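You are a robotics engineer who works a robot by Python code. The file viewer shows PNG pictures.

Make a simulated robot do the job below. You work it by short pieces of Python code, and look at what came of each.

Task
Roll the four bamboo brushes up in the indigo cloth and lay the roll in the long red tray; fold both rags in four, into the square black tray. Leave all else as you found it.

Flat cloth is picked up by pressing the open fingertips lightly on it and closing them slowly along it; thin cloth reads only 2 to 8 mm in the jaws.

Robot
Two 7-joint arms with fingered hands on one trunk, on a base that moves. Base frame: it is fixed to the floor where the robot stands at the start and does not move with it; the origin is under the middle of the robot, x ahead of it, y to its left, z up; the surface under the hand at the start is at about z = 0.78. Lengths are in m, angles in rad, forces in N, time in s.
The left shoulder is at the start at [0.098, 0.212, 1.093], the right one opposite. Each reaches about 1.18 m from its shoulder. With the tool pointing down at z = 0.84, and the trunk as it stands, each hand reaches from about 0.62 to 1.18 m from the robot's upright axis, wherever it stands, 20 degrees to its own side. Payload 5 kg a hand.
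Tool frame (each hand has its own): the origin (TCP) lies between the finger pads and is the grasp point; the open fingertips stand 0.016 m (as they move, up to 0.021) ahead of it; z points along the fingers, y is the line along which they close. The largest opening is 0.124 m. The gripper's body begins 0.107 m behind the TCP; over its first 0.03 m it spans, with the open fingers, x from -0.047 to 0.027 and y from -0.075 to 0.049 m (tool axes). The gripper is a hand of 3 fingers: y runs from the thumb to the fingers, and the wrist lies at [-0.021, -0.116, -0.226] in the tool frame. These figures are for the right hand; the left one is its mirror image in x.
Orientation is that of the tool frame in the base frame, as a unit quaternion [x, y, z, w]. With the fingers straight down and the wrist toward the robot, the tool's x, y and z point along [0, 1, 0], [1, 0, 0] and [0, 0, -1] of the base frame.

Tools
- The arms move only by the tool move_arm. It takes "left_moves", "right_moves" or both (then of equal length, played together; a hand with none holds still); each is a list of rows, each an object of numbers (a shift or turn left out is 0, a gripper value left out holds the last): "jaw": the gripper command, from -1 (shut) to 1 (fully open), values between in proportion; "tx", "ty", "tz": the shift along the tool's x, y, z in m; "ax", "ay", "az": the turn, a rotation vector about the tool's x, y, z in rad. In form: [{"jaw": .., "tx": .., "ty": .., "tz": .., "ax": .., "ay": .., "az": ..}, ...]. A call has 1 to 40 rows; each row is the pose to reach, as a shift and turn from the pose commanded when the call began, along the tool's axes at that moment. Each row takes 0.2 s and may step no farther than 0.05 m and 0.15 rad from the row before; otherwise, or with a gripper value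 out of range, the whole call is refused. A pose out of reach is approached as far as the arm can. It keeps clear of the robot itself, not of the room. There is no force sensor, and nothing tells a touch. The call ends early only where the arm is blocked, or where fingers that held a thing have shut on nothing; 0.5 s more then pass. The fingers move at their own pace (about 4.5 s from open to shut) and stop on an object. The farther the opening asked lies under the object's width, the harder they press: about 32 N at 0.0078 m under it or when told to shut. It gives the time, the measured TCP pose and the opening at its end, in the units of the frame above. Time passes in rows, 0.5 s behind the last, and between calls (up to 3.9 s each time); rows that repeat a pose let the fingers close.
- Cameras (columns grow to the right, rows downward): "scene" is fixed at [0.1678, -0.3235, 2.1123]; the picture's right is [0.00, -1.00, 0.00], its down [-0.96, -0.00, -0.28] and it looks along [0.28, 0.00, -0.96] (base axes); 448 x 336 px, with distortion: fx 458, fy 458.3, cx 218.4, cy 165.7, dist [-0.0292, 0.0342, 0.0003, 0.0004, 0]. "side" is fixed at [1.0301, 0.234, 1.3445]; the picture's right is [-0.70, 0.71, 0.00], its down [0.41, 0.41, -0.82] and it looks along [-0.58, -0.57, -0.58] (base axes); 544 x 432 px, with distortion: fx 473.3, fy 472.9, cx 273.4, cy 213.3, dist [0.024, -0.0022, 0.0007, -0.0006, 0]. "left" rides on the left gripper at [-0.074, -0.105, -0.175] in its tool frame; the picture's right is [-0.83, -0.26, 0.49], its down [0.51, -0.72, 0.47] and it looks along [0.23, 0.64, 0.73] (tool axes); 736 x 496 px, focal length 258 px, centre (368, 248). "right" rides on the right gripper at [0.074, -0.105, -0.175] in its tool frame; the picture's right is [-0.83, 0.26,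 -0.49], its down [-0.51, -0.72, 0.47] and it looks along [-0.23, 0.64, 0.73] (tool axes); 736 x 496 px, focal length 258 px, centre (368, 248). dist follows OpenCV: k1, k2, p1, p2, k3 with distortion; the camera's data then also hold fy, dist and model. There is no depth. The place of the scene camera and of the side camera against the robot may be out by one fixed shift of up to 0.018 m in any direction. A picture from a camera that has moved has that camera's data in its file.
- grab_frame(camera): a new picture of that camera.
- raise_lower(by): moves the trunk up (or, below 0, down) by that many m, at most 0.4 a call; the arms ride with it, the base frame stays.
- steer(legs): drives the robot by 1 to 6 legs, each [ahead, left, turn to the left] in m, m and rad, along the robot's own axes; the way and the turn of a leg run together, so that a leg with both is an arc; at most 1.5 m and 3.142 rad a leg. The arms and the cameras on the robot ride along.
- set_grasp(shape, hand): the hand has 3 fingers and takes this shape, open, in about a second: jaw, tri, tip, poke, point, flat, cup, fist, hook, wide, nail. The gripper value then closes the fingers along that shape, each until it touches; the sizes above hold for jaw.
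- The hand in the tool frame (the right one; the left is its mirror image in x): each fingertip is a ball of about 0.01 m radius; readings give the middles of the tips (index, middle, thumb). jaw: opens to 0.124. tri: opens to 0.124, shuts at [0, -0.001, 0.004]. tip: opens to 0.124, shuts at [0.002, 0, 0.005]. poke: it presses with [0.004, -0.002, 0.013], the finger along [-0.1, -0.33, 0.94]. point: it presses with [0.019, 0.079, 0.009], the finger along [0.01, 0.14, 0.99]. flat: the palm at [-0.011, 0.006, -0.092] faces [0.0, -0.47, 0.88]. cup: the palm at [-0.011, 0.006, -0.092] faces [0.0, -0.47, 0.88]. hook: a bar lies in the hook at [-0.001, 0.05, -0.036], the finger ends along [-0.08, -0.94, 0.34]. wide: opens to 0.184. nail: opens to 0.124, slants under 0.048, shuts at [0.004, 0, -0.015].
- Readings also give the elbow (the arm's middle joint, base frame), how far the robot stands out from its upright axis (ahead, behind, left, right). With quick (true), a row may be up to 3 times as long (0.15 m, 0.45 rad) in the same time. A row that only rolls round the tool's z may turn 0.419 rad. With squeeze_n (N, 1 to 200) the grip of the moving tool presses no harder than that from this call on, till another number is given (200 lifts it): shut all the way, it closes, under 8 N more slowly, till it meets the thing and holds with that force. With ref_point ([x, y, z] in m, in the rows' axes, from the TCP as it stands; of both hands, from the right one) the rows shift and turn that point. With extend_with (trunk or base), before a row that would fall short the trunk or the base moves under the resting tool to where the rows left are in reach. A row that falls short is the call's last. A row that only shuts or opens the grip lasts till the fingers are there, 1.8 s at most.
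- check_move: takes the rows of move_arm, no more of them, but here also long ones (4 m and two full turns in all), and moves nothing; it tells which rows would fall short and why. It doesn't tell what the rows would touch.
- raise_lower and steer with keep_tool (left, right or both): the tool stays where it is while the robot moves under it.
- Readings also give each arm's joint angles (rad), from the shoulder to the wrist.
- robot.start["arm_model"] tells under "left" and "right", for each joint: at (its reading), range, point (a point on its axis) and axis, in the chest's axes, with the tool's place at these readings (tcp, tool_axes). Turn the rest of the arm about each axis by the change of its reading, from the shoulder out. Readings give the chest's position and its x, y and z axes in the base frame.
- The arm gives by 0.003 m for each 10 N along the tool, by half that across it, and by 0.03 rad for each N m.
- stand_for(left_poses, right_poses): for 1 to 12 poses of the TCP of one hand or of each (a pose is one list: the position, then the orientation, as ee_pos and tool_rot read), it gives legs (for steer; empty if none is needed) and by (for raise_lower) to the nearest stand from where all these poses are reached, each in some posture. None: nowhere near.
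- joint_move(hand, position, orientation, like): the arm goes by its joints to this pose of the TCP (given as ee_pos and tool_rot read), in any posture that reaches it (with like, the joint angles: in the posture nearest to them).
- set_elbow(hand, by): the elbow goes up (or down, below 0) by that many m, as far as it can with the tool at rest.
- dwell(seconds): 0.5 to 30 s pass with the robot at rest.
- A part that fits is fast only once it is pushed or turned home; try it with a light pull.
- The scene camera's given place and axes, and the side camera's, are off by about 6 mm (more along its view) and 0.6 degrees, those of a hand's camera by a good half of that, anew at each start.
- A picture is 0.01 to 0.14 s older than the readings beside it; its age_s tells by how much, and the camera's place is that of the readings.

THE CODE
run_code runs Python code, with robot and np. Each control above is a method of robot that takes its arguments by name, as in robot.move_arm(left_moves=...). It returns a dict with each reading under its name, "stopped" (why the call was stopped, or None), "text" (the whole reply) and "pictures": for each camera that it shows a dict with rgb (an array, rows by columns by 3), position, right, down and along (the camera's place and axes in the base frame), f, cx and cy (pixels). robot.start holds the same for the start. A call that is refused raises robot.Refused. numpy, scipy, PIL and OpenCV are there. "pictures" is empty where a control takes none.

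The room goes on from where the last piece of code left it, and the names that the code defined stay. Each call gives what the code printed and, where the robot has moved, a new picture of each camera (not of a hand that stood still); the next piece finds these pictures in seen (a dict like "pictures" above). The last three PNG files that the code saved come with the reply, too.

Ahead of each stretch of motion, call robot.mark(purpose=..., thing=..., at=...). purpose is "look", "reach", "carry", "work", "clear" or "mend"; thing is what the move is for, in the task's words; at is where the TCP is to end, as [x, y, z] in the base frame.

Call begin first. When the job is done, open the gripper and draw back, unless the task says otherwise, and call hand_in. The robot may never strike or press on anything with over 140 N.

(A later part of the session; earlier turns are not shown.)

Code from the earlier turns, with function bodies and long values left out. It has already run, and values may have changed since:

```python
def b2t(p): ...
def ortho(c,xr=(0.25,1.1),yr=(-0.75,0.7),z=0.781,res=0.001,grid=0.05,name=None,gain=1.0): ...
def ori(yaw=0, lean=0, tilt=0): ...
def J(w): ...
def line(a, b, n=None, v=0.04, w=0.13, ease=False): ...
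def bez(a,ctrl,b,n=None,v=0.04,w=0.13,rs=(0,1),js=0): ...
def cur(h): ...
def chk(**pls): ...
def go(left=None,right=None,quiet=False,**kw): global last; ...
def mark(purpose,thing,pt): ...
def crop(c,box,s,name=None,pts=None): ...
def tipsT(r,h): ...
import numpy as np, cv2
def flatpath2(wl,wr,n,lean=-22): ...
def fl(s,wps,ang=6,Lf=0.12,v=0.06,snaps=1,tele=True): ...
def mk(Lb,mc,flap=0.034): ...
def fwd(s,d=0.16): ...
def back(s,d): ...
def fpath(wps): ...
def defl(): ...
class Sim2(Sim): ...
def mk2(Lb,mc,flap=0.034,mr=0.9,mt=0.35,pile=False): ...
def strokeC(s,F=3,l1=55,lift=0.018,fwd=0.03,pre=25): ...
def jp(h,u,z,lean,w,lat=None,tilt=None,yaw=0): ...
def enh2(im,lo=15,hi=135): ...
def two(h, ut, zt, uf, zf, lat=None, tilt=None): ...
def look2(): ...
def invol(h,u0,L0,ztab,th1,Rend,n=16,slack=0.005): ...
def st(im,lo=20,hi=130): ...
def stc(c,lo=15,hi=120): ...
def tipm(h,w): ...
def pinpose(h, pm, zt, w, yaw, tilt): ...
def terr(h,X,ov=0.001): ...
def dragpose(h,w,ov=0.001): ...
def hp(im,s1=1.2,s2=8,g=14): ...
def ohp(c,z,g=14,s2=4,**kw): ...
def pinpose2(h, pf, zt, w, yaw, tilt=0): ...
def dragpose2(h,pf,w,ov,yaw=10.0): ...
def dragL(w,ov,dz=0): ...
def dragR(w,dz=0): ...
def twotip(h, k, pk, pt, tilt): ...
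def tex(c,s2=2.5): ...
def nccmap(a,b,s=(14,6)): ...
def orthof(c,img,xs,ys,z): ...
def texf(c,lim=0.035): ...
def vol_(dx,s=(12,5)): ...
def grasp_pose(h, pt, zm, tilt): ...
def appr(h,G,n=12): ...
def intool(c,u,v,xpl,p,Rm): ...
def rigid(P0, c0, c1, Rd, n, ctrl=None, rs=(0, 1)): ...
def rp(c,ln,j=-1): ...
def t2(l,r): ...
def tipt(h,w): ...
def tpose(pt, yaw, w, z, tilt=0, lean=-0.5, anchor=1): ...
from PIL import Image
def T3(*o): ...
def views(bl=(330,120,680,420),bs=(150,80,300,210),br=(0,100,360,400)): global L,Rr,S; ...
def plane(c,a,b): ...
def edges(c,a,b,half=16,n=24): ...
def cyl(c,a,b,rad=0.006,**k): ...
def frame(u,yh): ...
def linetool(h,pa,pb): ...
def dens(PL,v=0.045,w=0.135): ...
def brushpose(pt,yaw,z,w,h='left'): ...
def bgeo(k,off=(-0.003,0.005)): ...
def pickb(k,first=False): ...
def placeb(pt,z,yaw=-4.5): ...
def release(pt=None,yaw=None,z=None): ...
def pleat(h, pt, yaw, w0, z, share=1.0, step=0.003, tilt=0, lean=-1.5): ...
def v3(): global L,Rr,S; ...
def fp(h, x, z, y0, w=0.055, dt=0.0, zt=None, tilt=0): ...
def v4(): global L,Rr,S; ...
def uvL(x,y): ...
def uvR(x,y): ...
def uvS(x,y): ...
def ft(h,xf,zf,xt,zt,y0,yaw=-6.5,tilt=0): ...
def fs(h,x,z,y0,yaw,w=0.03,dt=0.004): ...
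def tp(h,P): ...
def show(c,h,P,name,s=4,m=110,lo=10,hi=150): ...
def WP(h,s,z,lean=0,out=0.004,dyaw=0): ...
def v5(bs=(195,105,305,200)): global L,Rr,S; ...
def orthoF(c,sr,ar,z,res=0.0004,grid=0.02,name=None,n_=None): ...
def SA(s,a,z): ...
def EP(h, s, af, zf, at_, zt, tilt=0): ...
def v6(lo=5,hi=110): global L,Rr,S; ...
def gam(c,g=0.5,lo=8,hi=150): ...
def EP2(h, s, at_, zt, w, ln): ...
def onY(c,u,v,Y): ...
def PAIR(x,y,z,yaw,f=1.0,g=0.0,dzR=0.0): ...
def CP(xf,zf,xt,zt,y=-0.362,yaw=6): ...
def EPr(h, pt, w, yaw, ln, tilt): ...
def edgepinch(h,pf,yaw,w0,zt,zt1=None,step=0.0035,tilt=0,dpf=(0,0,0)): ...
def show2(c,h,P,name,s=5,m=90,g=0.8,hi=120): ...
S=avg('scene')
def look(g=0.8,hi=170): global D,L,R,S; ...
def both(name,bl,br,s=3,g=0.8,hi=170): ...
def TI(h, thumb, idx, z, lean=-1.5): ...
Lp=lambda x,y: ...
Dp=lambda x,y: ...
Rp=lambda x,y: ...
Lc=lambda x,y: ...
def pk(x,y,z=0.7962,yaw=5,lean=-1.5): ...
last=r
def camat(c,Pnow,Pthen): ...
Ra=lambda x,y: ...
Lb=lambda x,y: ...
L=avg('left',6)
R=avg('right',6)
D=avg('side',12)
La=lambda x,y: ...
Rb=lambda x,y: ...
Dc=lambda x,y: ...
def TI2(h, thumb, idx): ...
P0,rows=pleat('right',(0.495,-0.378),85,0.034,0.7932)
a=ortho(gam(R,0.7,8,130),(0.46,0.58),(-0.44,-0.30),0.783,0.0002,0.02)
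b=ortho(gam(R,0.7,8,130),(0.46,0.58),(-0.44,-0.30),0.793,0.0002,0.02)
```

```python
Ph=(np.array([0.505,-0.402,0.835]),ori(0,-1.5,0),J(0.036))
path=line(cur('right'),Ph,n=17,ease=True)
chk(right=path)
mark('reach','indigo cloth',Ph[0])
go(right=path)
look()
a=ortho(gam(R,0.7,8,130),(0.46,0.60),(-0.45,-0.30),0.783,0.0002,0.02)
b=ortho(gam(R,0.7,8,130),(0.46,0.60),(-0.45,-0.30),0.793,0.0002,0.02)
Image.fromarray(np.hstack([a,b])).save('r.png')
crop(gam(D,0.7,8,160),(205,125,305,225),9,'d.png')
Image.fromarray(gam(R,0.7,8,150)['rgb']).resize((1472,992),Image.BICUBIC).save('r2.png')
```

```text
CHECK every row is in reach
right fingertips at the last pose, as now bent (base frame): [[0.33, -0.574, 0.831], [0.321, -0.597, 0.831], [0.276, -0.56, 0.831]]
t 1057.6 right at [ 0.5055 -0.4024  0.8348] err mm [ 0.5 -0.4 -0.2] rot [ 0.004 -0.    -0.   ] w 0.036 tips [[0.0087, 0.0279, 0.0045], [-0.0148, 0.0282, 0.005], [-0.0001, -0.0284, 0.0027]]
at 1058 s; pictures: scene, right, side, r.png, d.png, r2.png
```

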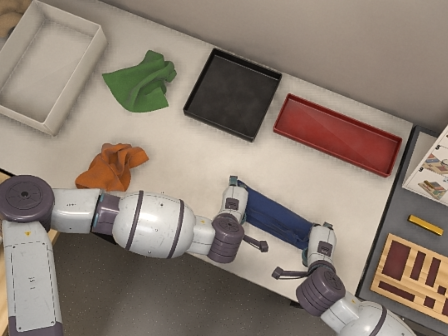

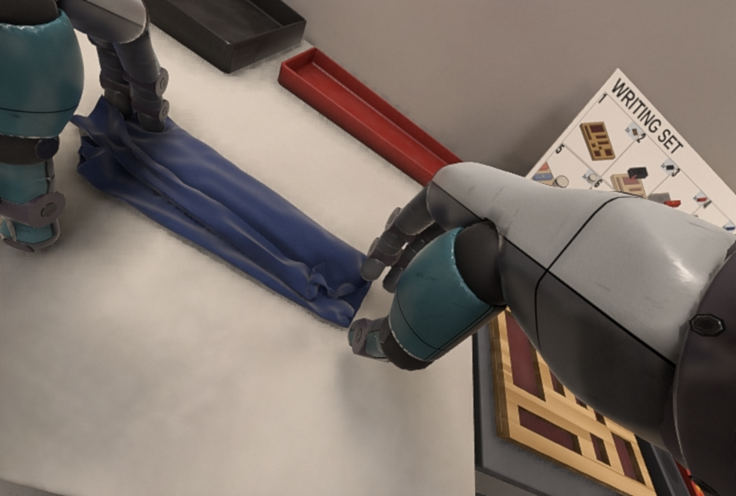

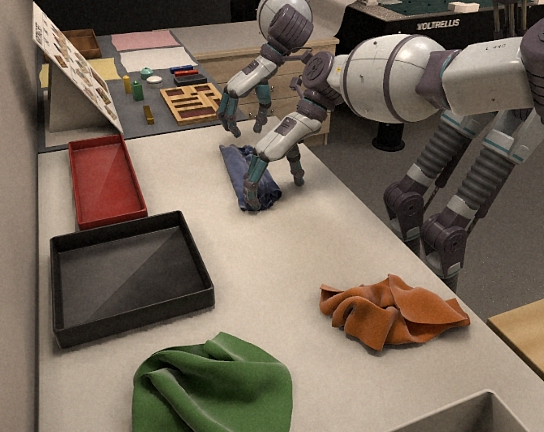

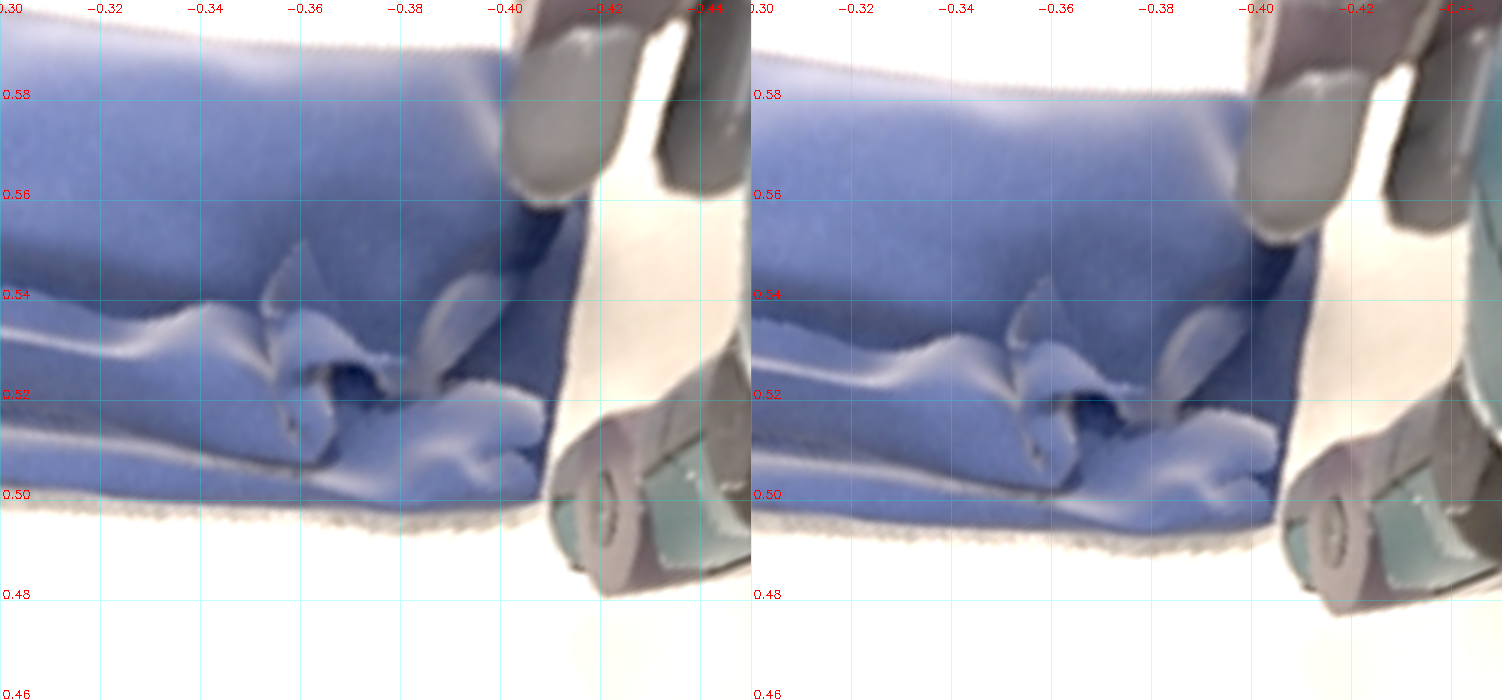

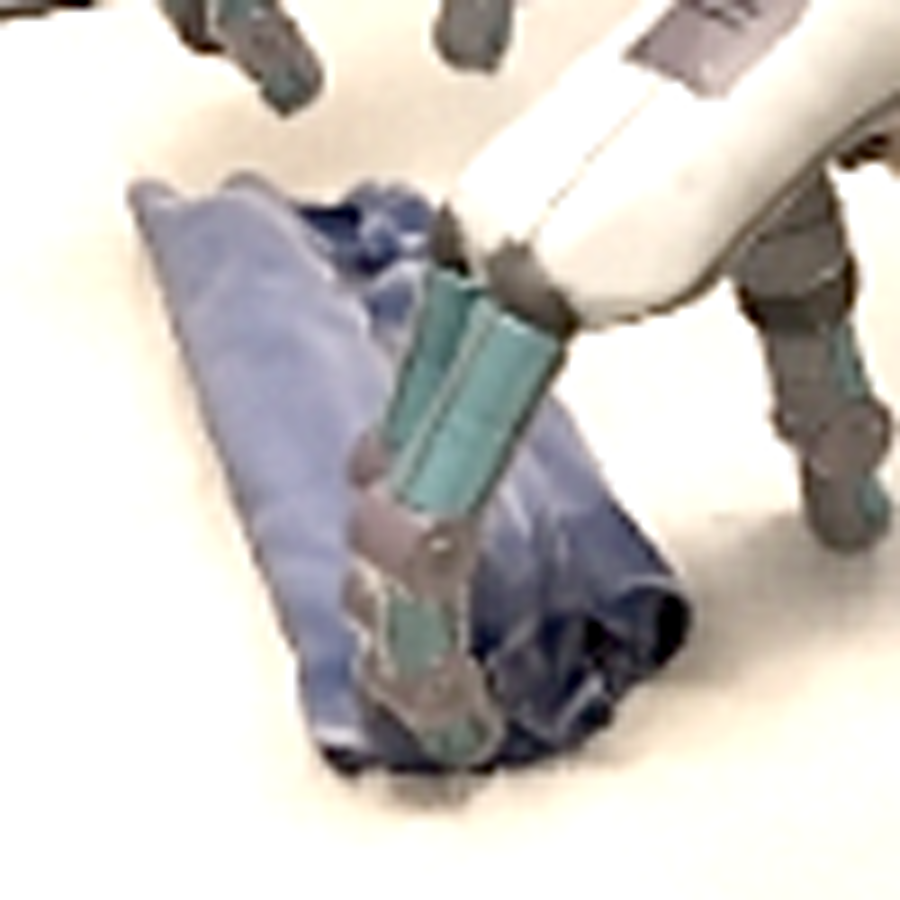

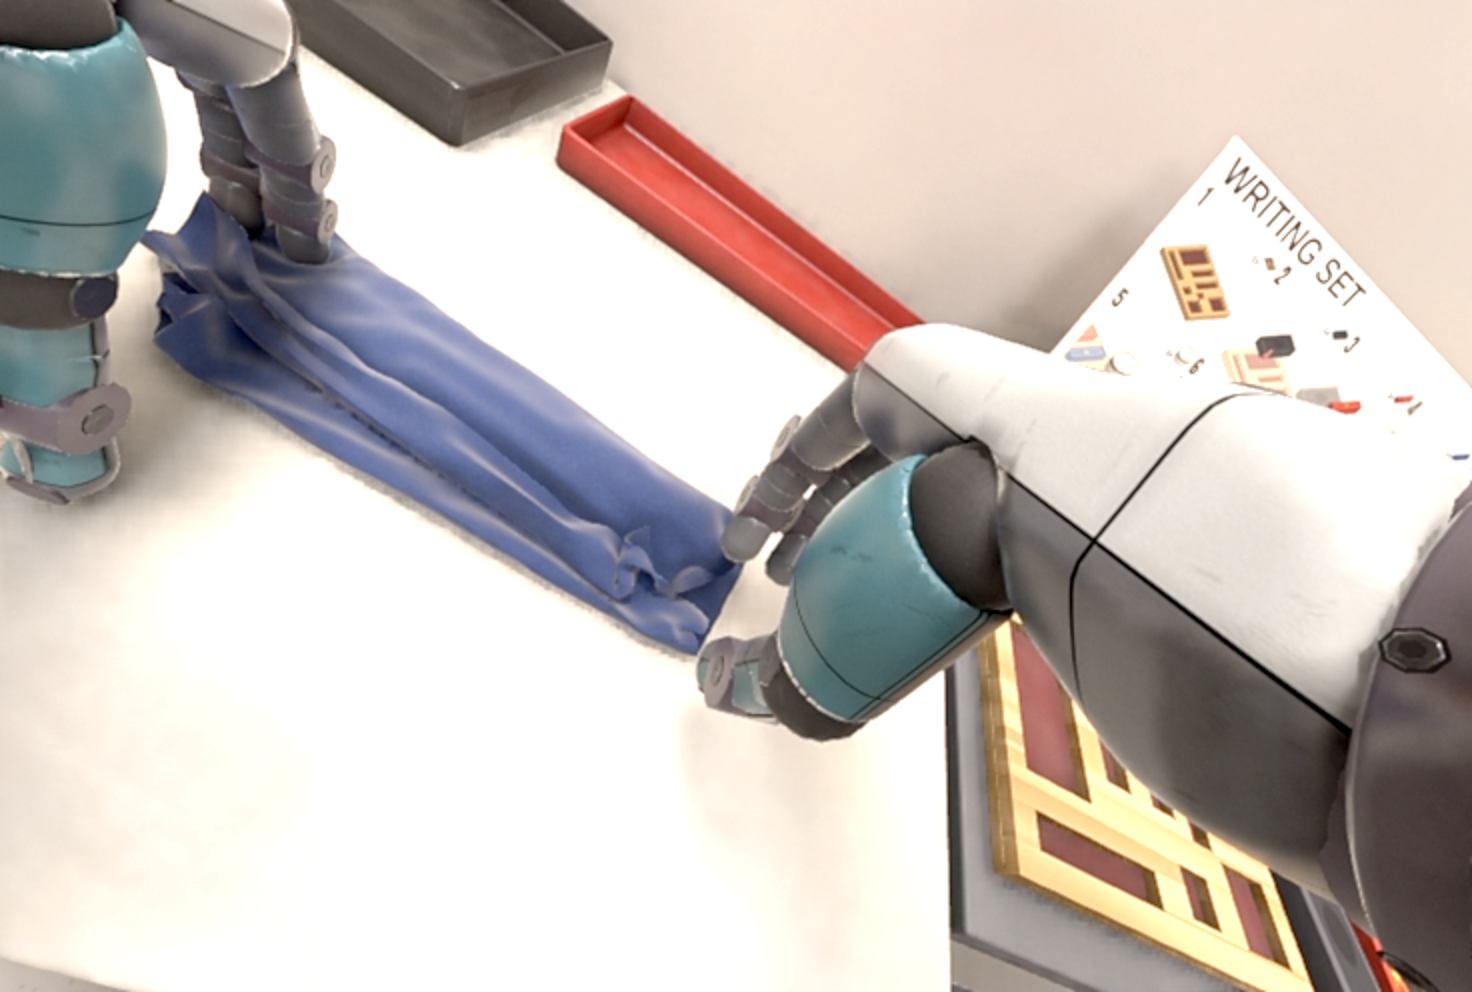

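```python
yaw=-8
Pa,_=pinpose2('right',np.array([0.530,-0.425,0.7965]),0.7955,0.036,yaw)
Pb,_=pinpose2('right',np.array([0.532,-0.4045,0.7960]),0.7940,0.036,yaw)
P0,rows=edgepinch('right',(0.532,-0.4045,0.7902),yaw,0.036,0.7893,zt1=0.7897)
print(tp('right',Pa),tp('right',Pb),tp('right',P0),tp('right',rows[-1]))
path=bez(cur('right'),[np.array([0.503,-0.42,0.825])],Pa,n=5)+line(Pa,Pb,n=4)+line(Pb,P0,n=2)
mark('reach','indigo cloth',P0[0])
go(right=path)
look()
print(tipsT(last,'right'))
crop(gam(R,0.7,8,130),(290,230,450,390),6,'r.png')
crop(gam(D,0.7,8,160),(205,115,305,215),9,'d.png');
```

```text
[[ 0.5315 -0.4124  0.7965]
 [ 0.5285 -0.4376  0.7965]
 [ 0.4743 -0.4135  0.7955]] [[ 0.5335 -0.3919  0.796 ]
 [ 0.5305 -0.4171  0.796 ]
 [ 0.4763 -0.393   0.794 ]] [[ 0.5335 -0.3919  0.7902]
 [ 0.5305 -0.4171  0.7902]
 [ 0.4763 -0.393   0.7893]] [[ 0.5335 -0.3919  0.7902]
 [ 0.5305 -0.4171  0.7902]
 [ 0.5119 -0.398   0.7897]]
t 1060.3 right at [ 0.5044 -0.3969  0.7966] err mm [-0.4  0.1  2.4] rot [-0.001 -0.002 -0.   ] w 0.0367 tips [[0.0087, 0.0279, 0.0045], [-0.0148, 0.0282, 0.005], [-0.0001, -0.0284, 0.0027]]
[[ 0.5334 -0.3922  0.7932]
 [ 0.5304 -0.4155  0.7927]
 [ 0.4764 -0.3931  0.7928]]
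at 1060 s; pictures: scene, right, side, r.png, d.png
```

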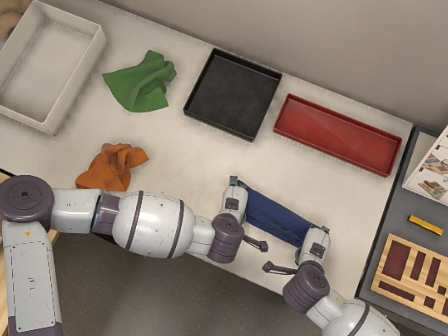

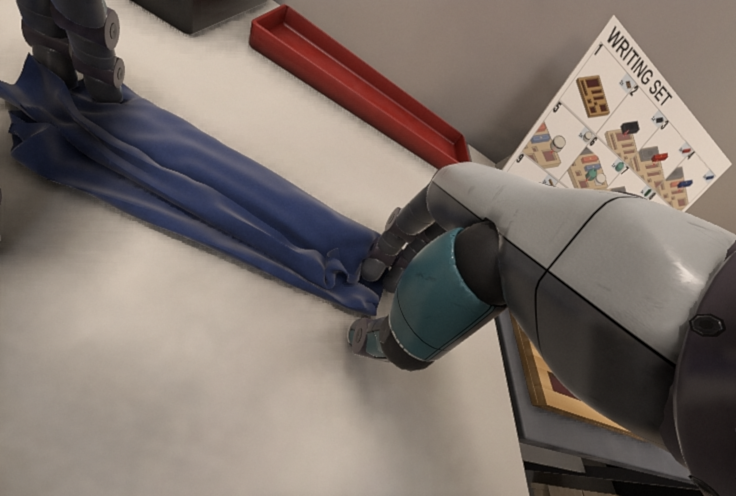

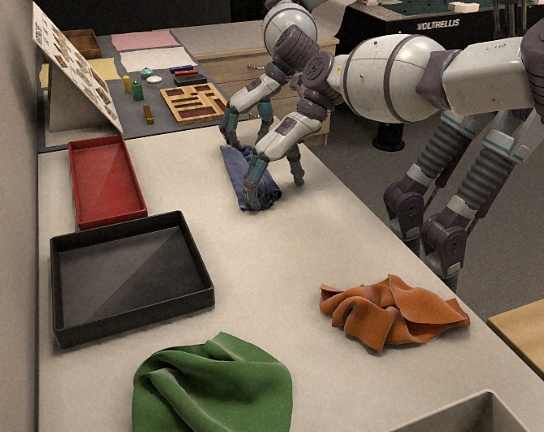

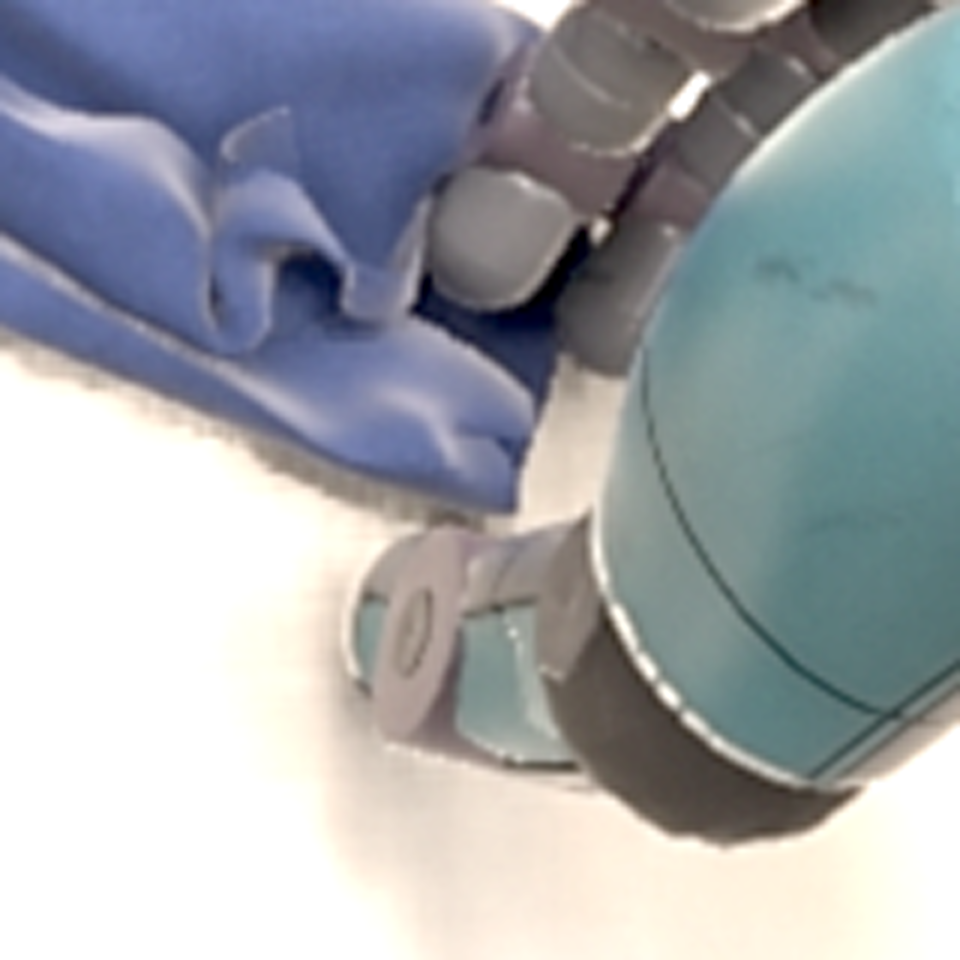

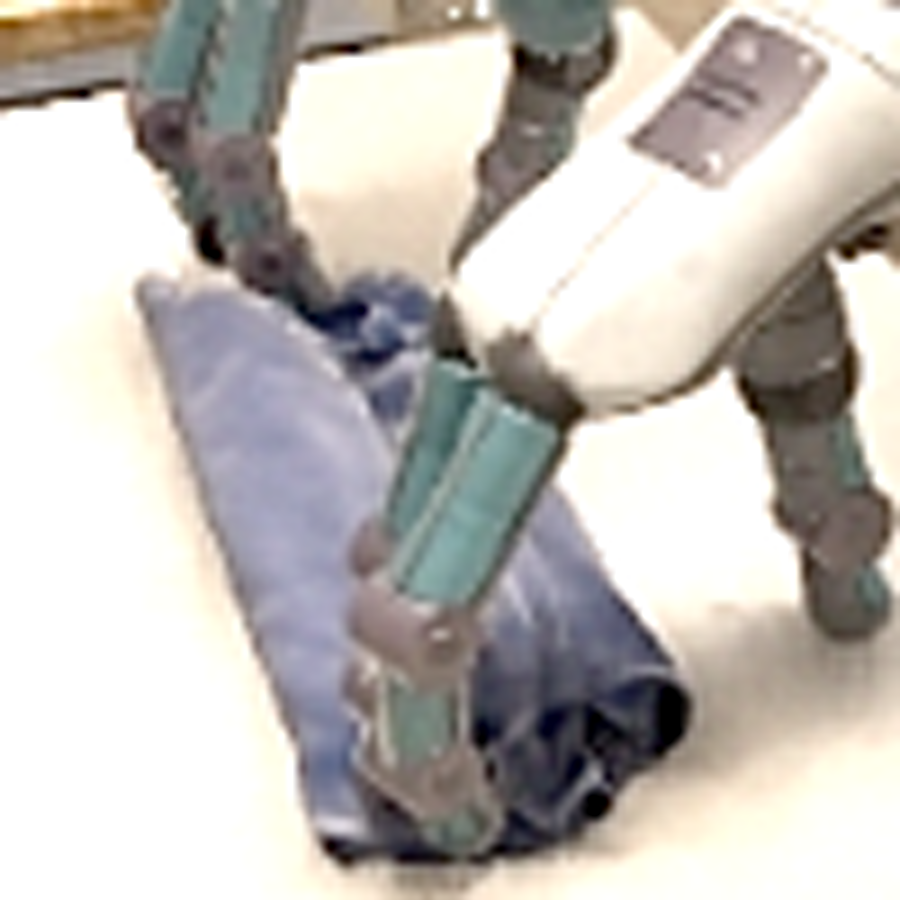

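```python
P0,rows=edgepinch('right',(0.532,-0.4045,0.7915),yaw,0.036,0.7885,zt1=0.7895,dpf=(-0.003,0.001,0))
mark('reach','indigo cloth',rows[-1][0])
go(right=[P0]+rows+[rows[-1]]*2,squeeze_n=25)
look()
print(tipsT(last,'right'))
crop(gam(R,0.7,8,130),(290,230,450,390),6,'r.png')
crop(gam(D,0.7,8,160),(205,115,305,215),9,'d.png');
```

```text
t 1063.7 right at [ 0.519  -0.3989  0.7951] err mm [-0.2 -0.5  0.1] rot [-0.001 -0.001 -0.002] w 0.002 tips [[0.0089, 0.0086, 0.0037], [-0.0155, 0.0059, 0.0021], [-0.0015, -0.002, 0.0002]]
[[ 0.5293 -0.3914  0.7927]
 [ 0.5229 -0.4151  0.7939]
 [ 0.5169 -0.4001  0.7946]]
at 1064 s; pictures: scene, right, side, r.png, d.png
```

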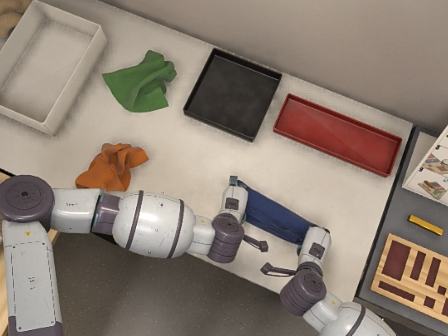

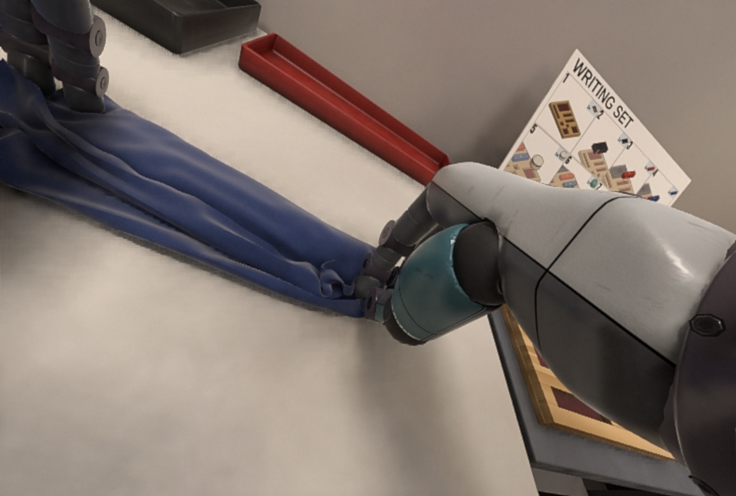

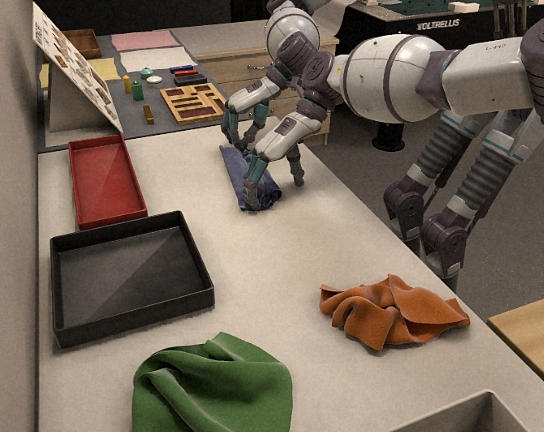

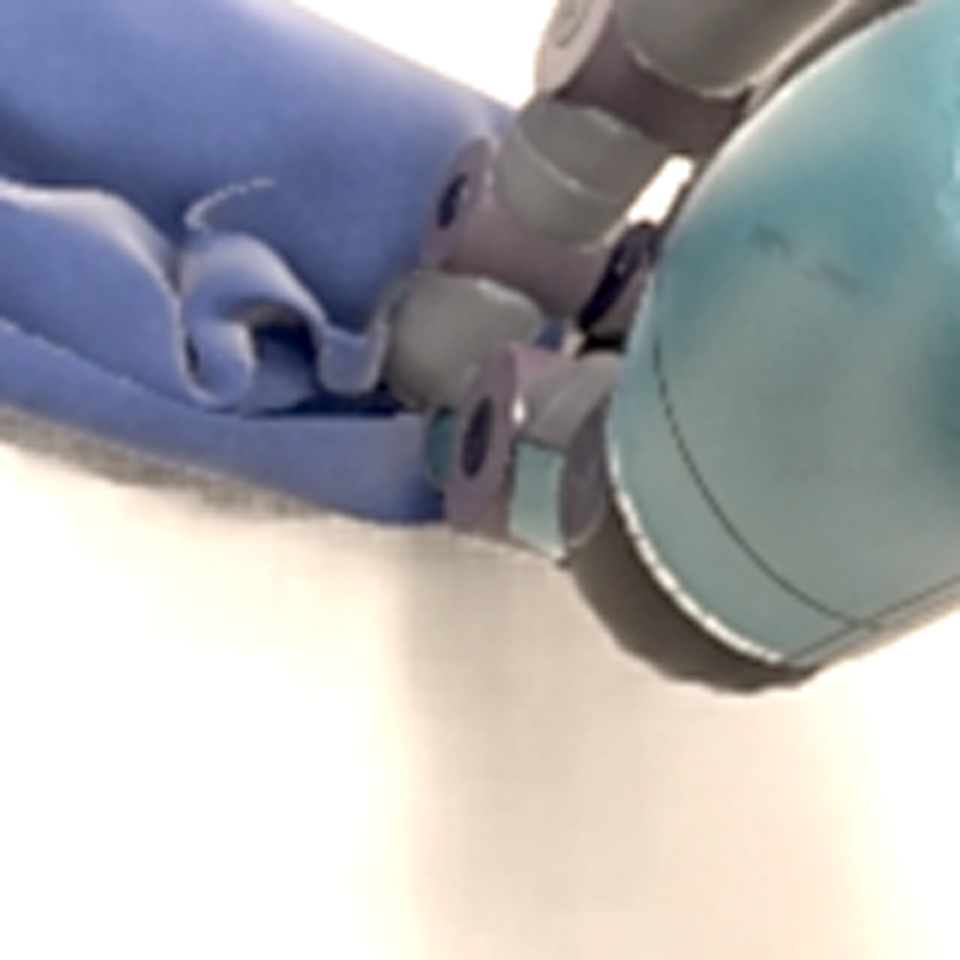

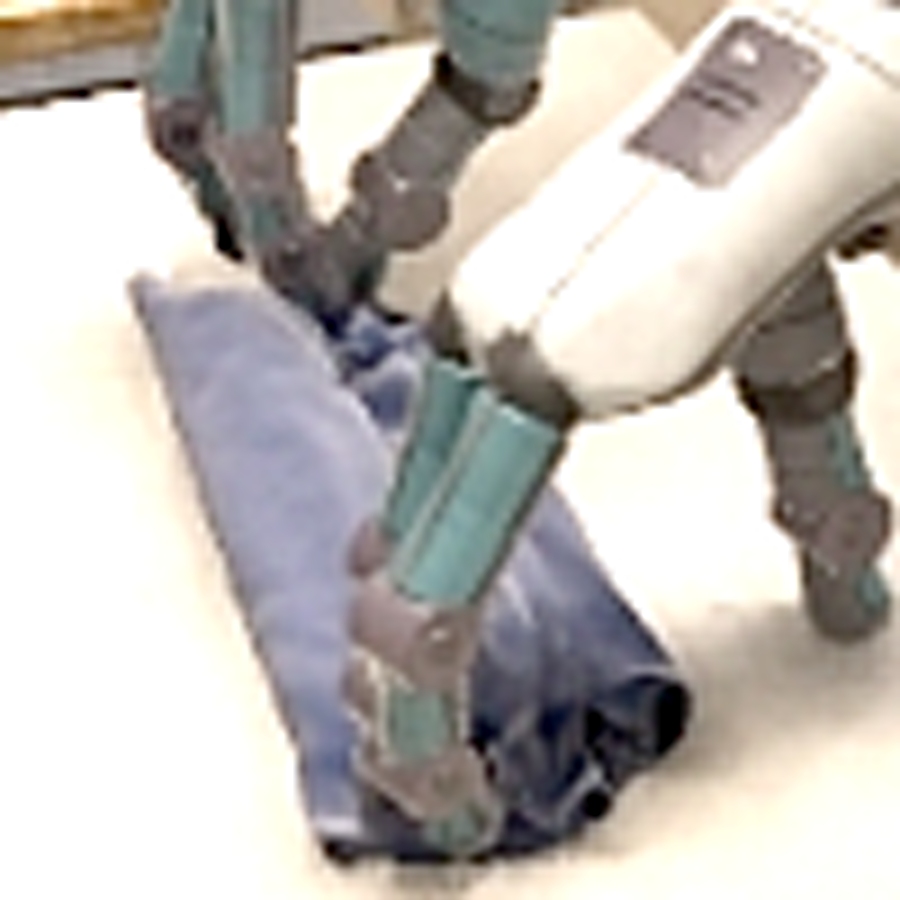

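```python
c=cur('right')
P1=(c[0]+[-0.03,0.003,0.028],ori(-8,-1,0),-1)
mark('work','indigo cloth',P1[0])
go(right=bez(c,[c[0]+[-0.003,0,0.02]],P1,n=7))
look()
crop(gam(R,0.7,8,130),(0,0,460,400),3,'r.png')
crop(gam(L,0.7,8,130),(300,120,736,420),3,'l.png')
crop(gam(D,0.7,8,160),(205,115,305,215),9,'d.png');
```

```text
t 1065.7 right at [ 0.4888 -0.3954  0.8231] err mm [-0.5  0.1  0.1] rot [-0.002  0.001 -0.   ] w 0.0053 tips [[0.009, 0.0088, 0.0053], [-0.0163, 0.009, 0.0045], [-0.001, -0.009, 0.0002]]
at 1066 s; pictures: scene, right, side, r.png, l.png, d.png
```

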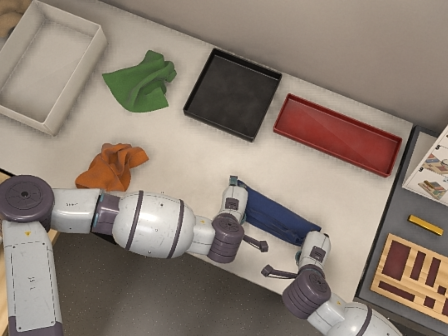

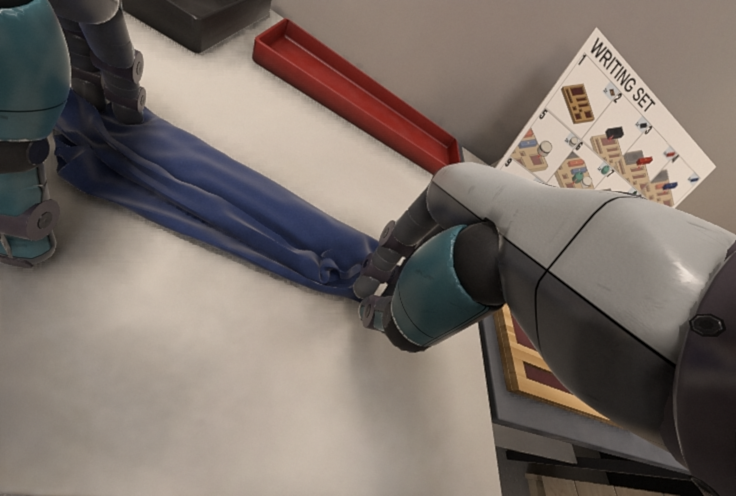

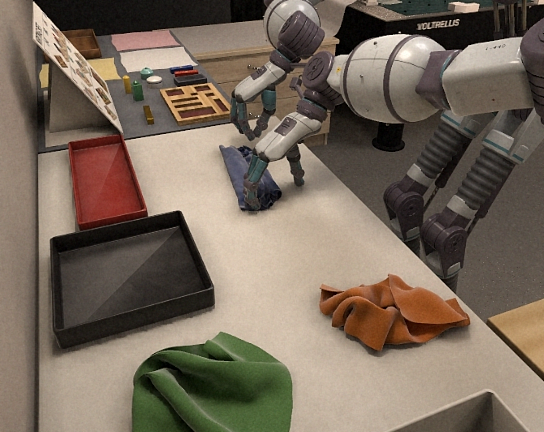

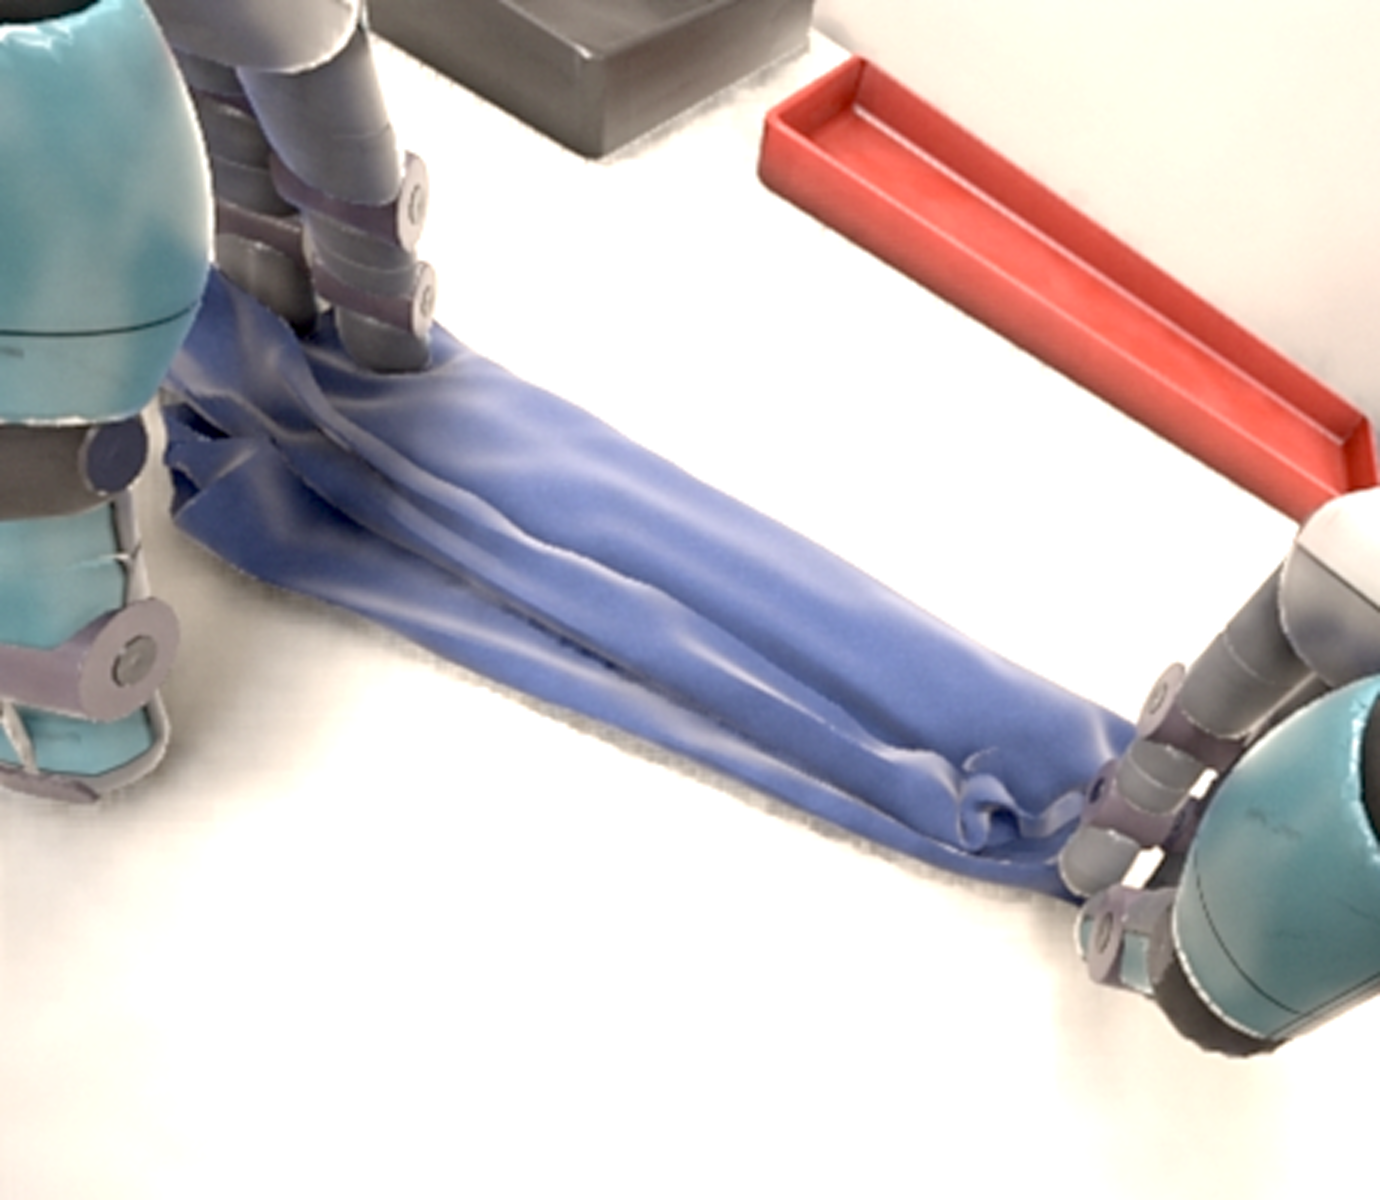

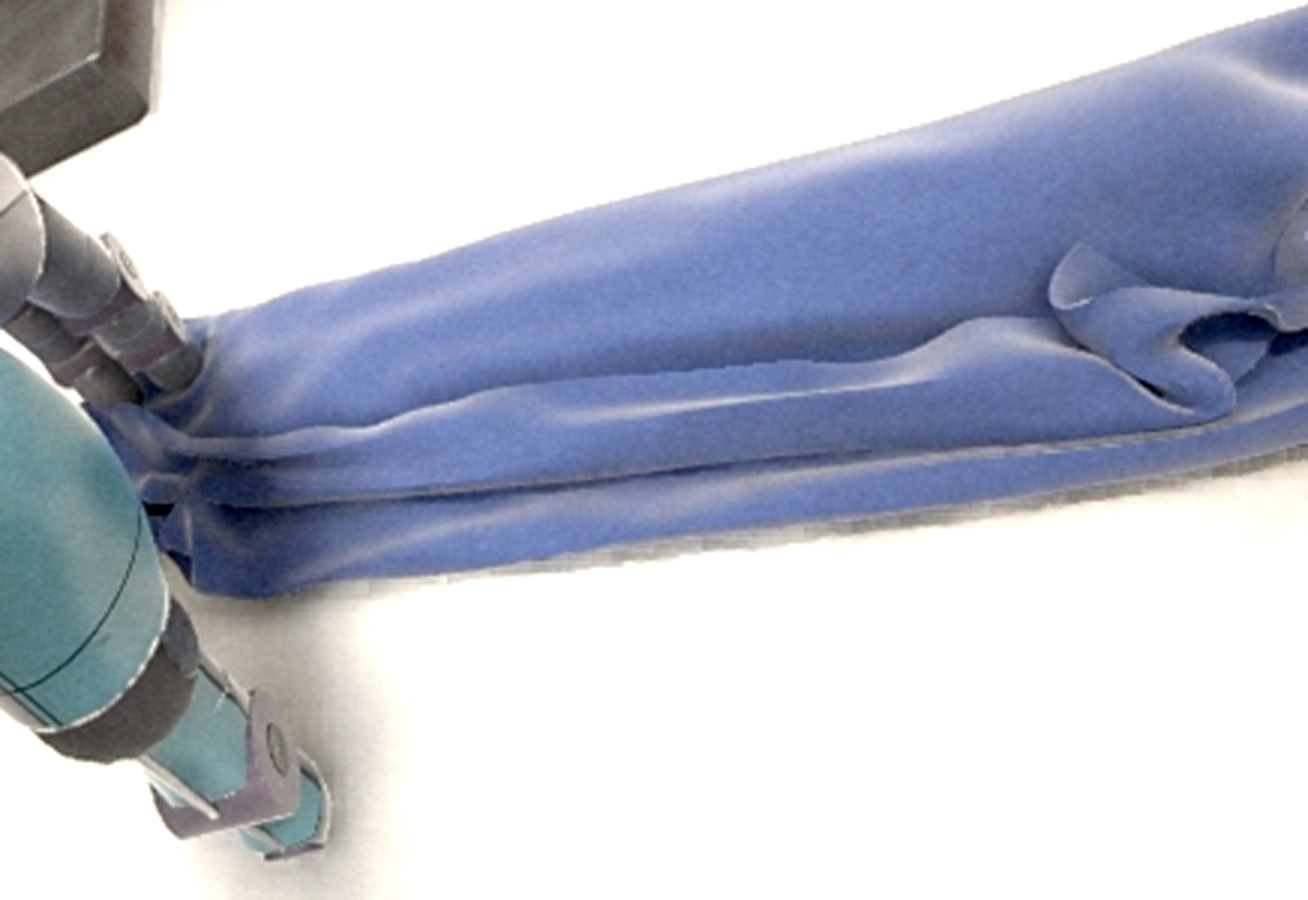

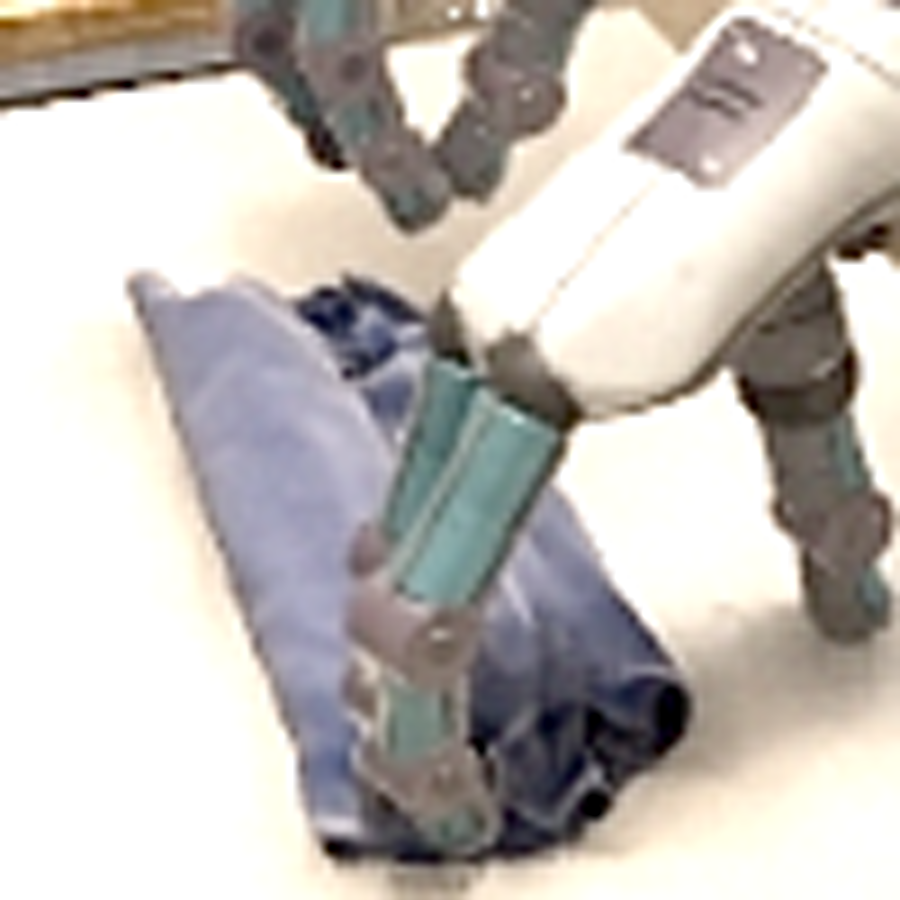

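```python
a=ortho(gam(R,0.7,8,130),(0.46,0.63),(-0.43,-0.12),0.790,0.00025,0.02,'r.png')
a=ortho(gam(L,0.7,8,130),(0.46,0.63),(-0.43,-0.12),0.790,0.00025,0.02,'l.png')
print(last['text'])
```

```text
t: 1065.7
left_ee_pos: [0.4137, -0.3644, 0.7984]
left_tool_rot: [0.748, 0.664, 0.003, 0.003]
left_width: 0.1111
left_shape: jaw
left_fingertips: [[-0.0088, 0.0648, 0.005], [0.0149, 0.065, 0.0055], [0.0013, -0.0654, 0.0045]]
left_joint angles: [1.564, 0.81, -1.749, 2.059, 0.44, -1.4, 1.78]
left_elbow: [0.3429, 0.0921, 1.153]
right_ee_pos: [0.289, -0.5583, 0.8231]
right_tool_rot: [0.873, 0.487, 0.003, 0.008]
right_width: 0.0053
right_shape: jaw
right_fingertips: [[0.009, 0.0088, 0.0053], [-0.0163, 0.009, 0.0045], [-0.001, -0.009, 0.0002]]
right_joint angles: [1.138, 0.728, -1.25, 2.155, 0.283, -1.566, 1.405]
right_elbow: [-0.126, -0.8361, 1.0249]
right joints allow a turn about the tool's z of: [0.873, -4.538]
trunk travel left (down, up): [-0.483, 0.081]
robot x, y, heading: [-0.2196, -0.2442, -0.413]
stands out: [0.72, 0.26, 0.61, 0.59]
chest position: [-0.1871, -0.2587, 1.3013]
chest axes: [[0.8499, -0.372, -0.3732], [0.401, 0.9161, 0.0], [0.3419, -0.1497, 0.9277]]
at 1066 s; pictures: r.png, l.png
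```

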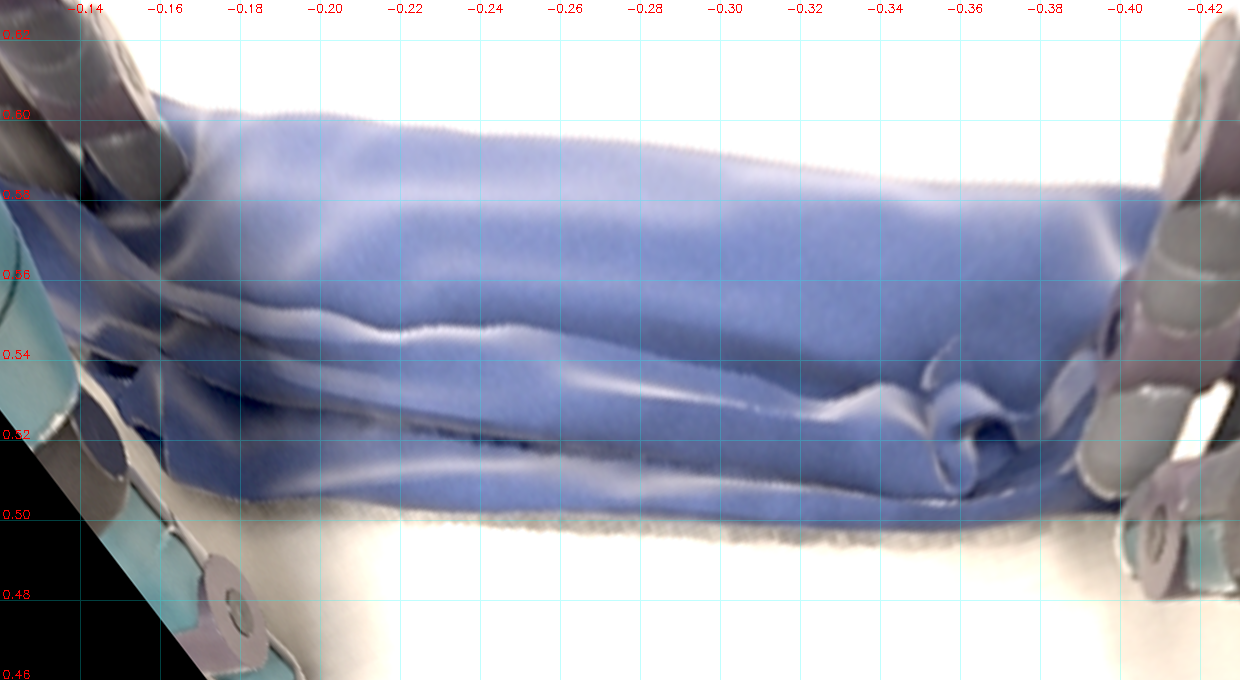

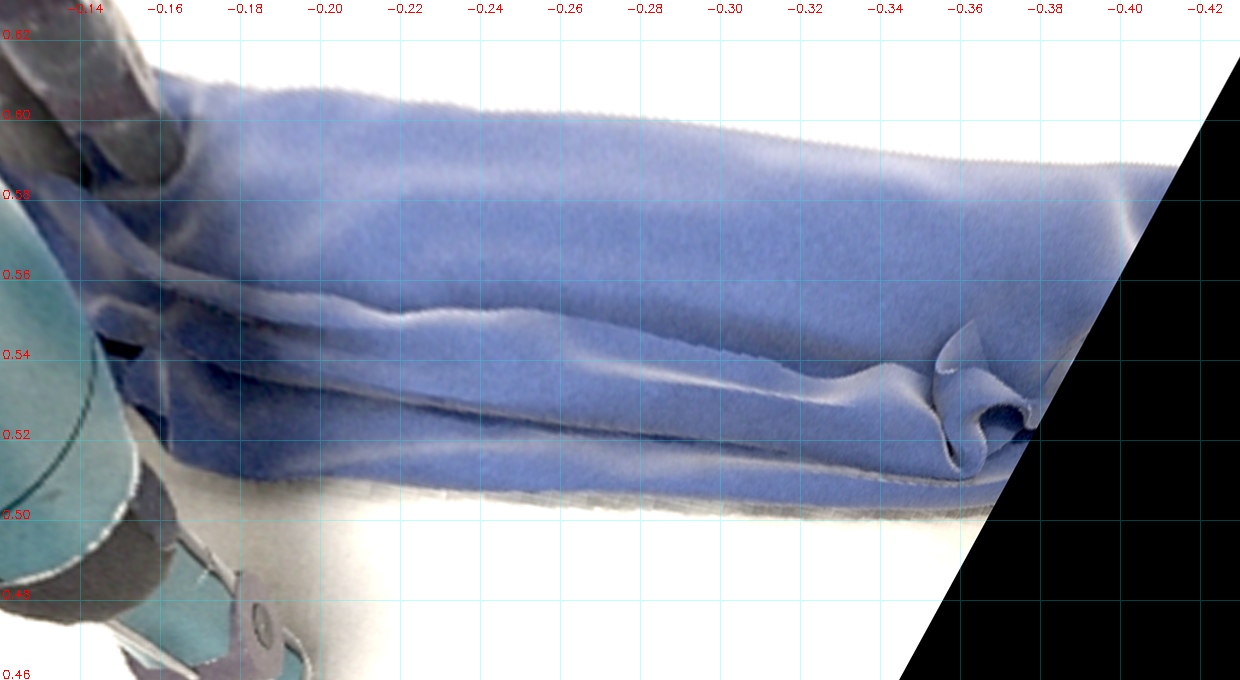

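```python
def TI3(h,thumb,idx,tilt):
    from scipy.optimize import least_squares
    thumb=np.array(thumb,float);idx=np.array(idx,float)
    def f(v):
        t=tipm(h,v[2]);return ori(v[0],v[1],tilt)@(t[0]-t[2])-(idx-thumb)
    d=idx-thumb;s=least_squares(f,[np.degrees(np.arctan2(d[1],d[0])),0,np.linalg.norm(d)-0.02],x_scale=[50,50,0.05]).x
    return EPr(h,thumb,s[2],s[0],s[1],tilt),s
PL0,sL=TI3('left',(0.524,-0.170,0.797),(0.5145,-0.2245,0.796),-14)
print(sL,tp('left',PL0))
Ph=(PL0[0]+[0,0,0.03],PL0[1],PL0[2])
c=cur('left')
path=bez(c,[c[0]+[0,0,0.07],Ph[0]+[0,0,0.03]],Ph,n=20,rs=(0.15,1),js=0.25)
chk(left=path)
mark('reach','indigo cloth',PL0[0])
go(left=path)
look()
show2(L,'left',PL0,'l.png')
ortho(gam(R,0.7,8,130),(0.46,0.63),(-0.43,-0.12),0.790,0.00025,0.02,'r.png')
crop(gam(D,0.7,8,160),(205,125,305,225),9,'d.png');
```

```text
[-91.0977  -2.4059   0.0341] [[ 0.5145 -0.2245  0.796 ]
 [ 0.539  -0.2252  0.8021]
 [ 0.524  -0.17    0.797 ]]
CHECK every row is in reach
left fingertips at the last pose, as now bent (base frame): [[0.365, -0.447, 0.828], [0.387, -0.456, 0.833], [0.428, -0.332, 0.826]]
STOPPED stopped in row 3 (right hand): the held thing left the tool; the commanded pose is now the measured one
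t: 1066.5
left_ee_pos: [0.4143, -0.3643, 0.8046]
left_tool_rot: [0.748, 0.664, 0.0, 0.001]
left_width: 0.1108
left_shape: jaw
left_fingertips: [[-0.0088, 0.0648, 0.005], [0.015, 0.0645, 0.0052], [0.0013, -0.0654, 0.0045]]
left_joint angles: [1.571, 0.815, -1.74, 2.066, 0.456, -1.401, 1.772]
left_elbow: [0.3438, 0.094, 1.1561]
right_ee_pos: [0.2893, -0.5586, 0.8233]
right_tool_rot: [0.873, 0.487, 0.003, 0.007]
right_width: 0.0
right_shape: jaw
right_fingertips: [[0.0092, 0.0059, 0.0052], [-0.0161, 0.0059, 0.0047], [-0.0005, -0.0088, 0.0027]]
right_joint angles: [1.138, 0.728, -1.25, 2.155, 0.284, -1.567, 1.403]
right_elbow: [-0.126, -0.8361, 1.0249]
left joints allow a turn about the tool's z of: [1.222, -1.396]
trunk travel left (down, up): [-0.483, 0.08]
robot x, y, heading: [-0.2196, -0.2442, -0.413]
stands out: [0.72, 0.26, 0.62, 0.59]
chest position: [-0.1869, -0.2588, 1.3013]
chest axes: [[0.8498, -0.3721, -0.3734], [0.4011, 0.916, 0.0], [0.342, -0.1498, 0.9277]]
stopped in row 3 (right hand): the held thing left the tool; the commanded pose is now the measured one
t 1066.5 left at [ 0.5257 -0.1674  0.8046] err mm [0. 0. 0.] rot [0. 0. 0.] w 0.1108 tips [[-0.0088, 0.0648, 0.005], [0.015, 0.0645, 0.0052], [0.0013, -0.0654, 0.0045]]
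at 1067 s; pictures: scene, right, left, side, l.png, r.png, d.png
```

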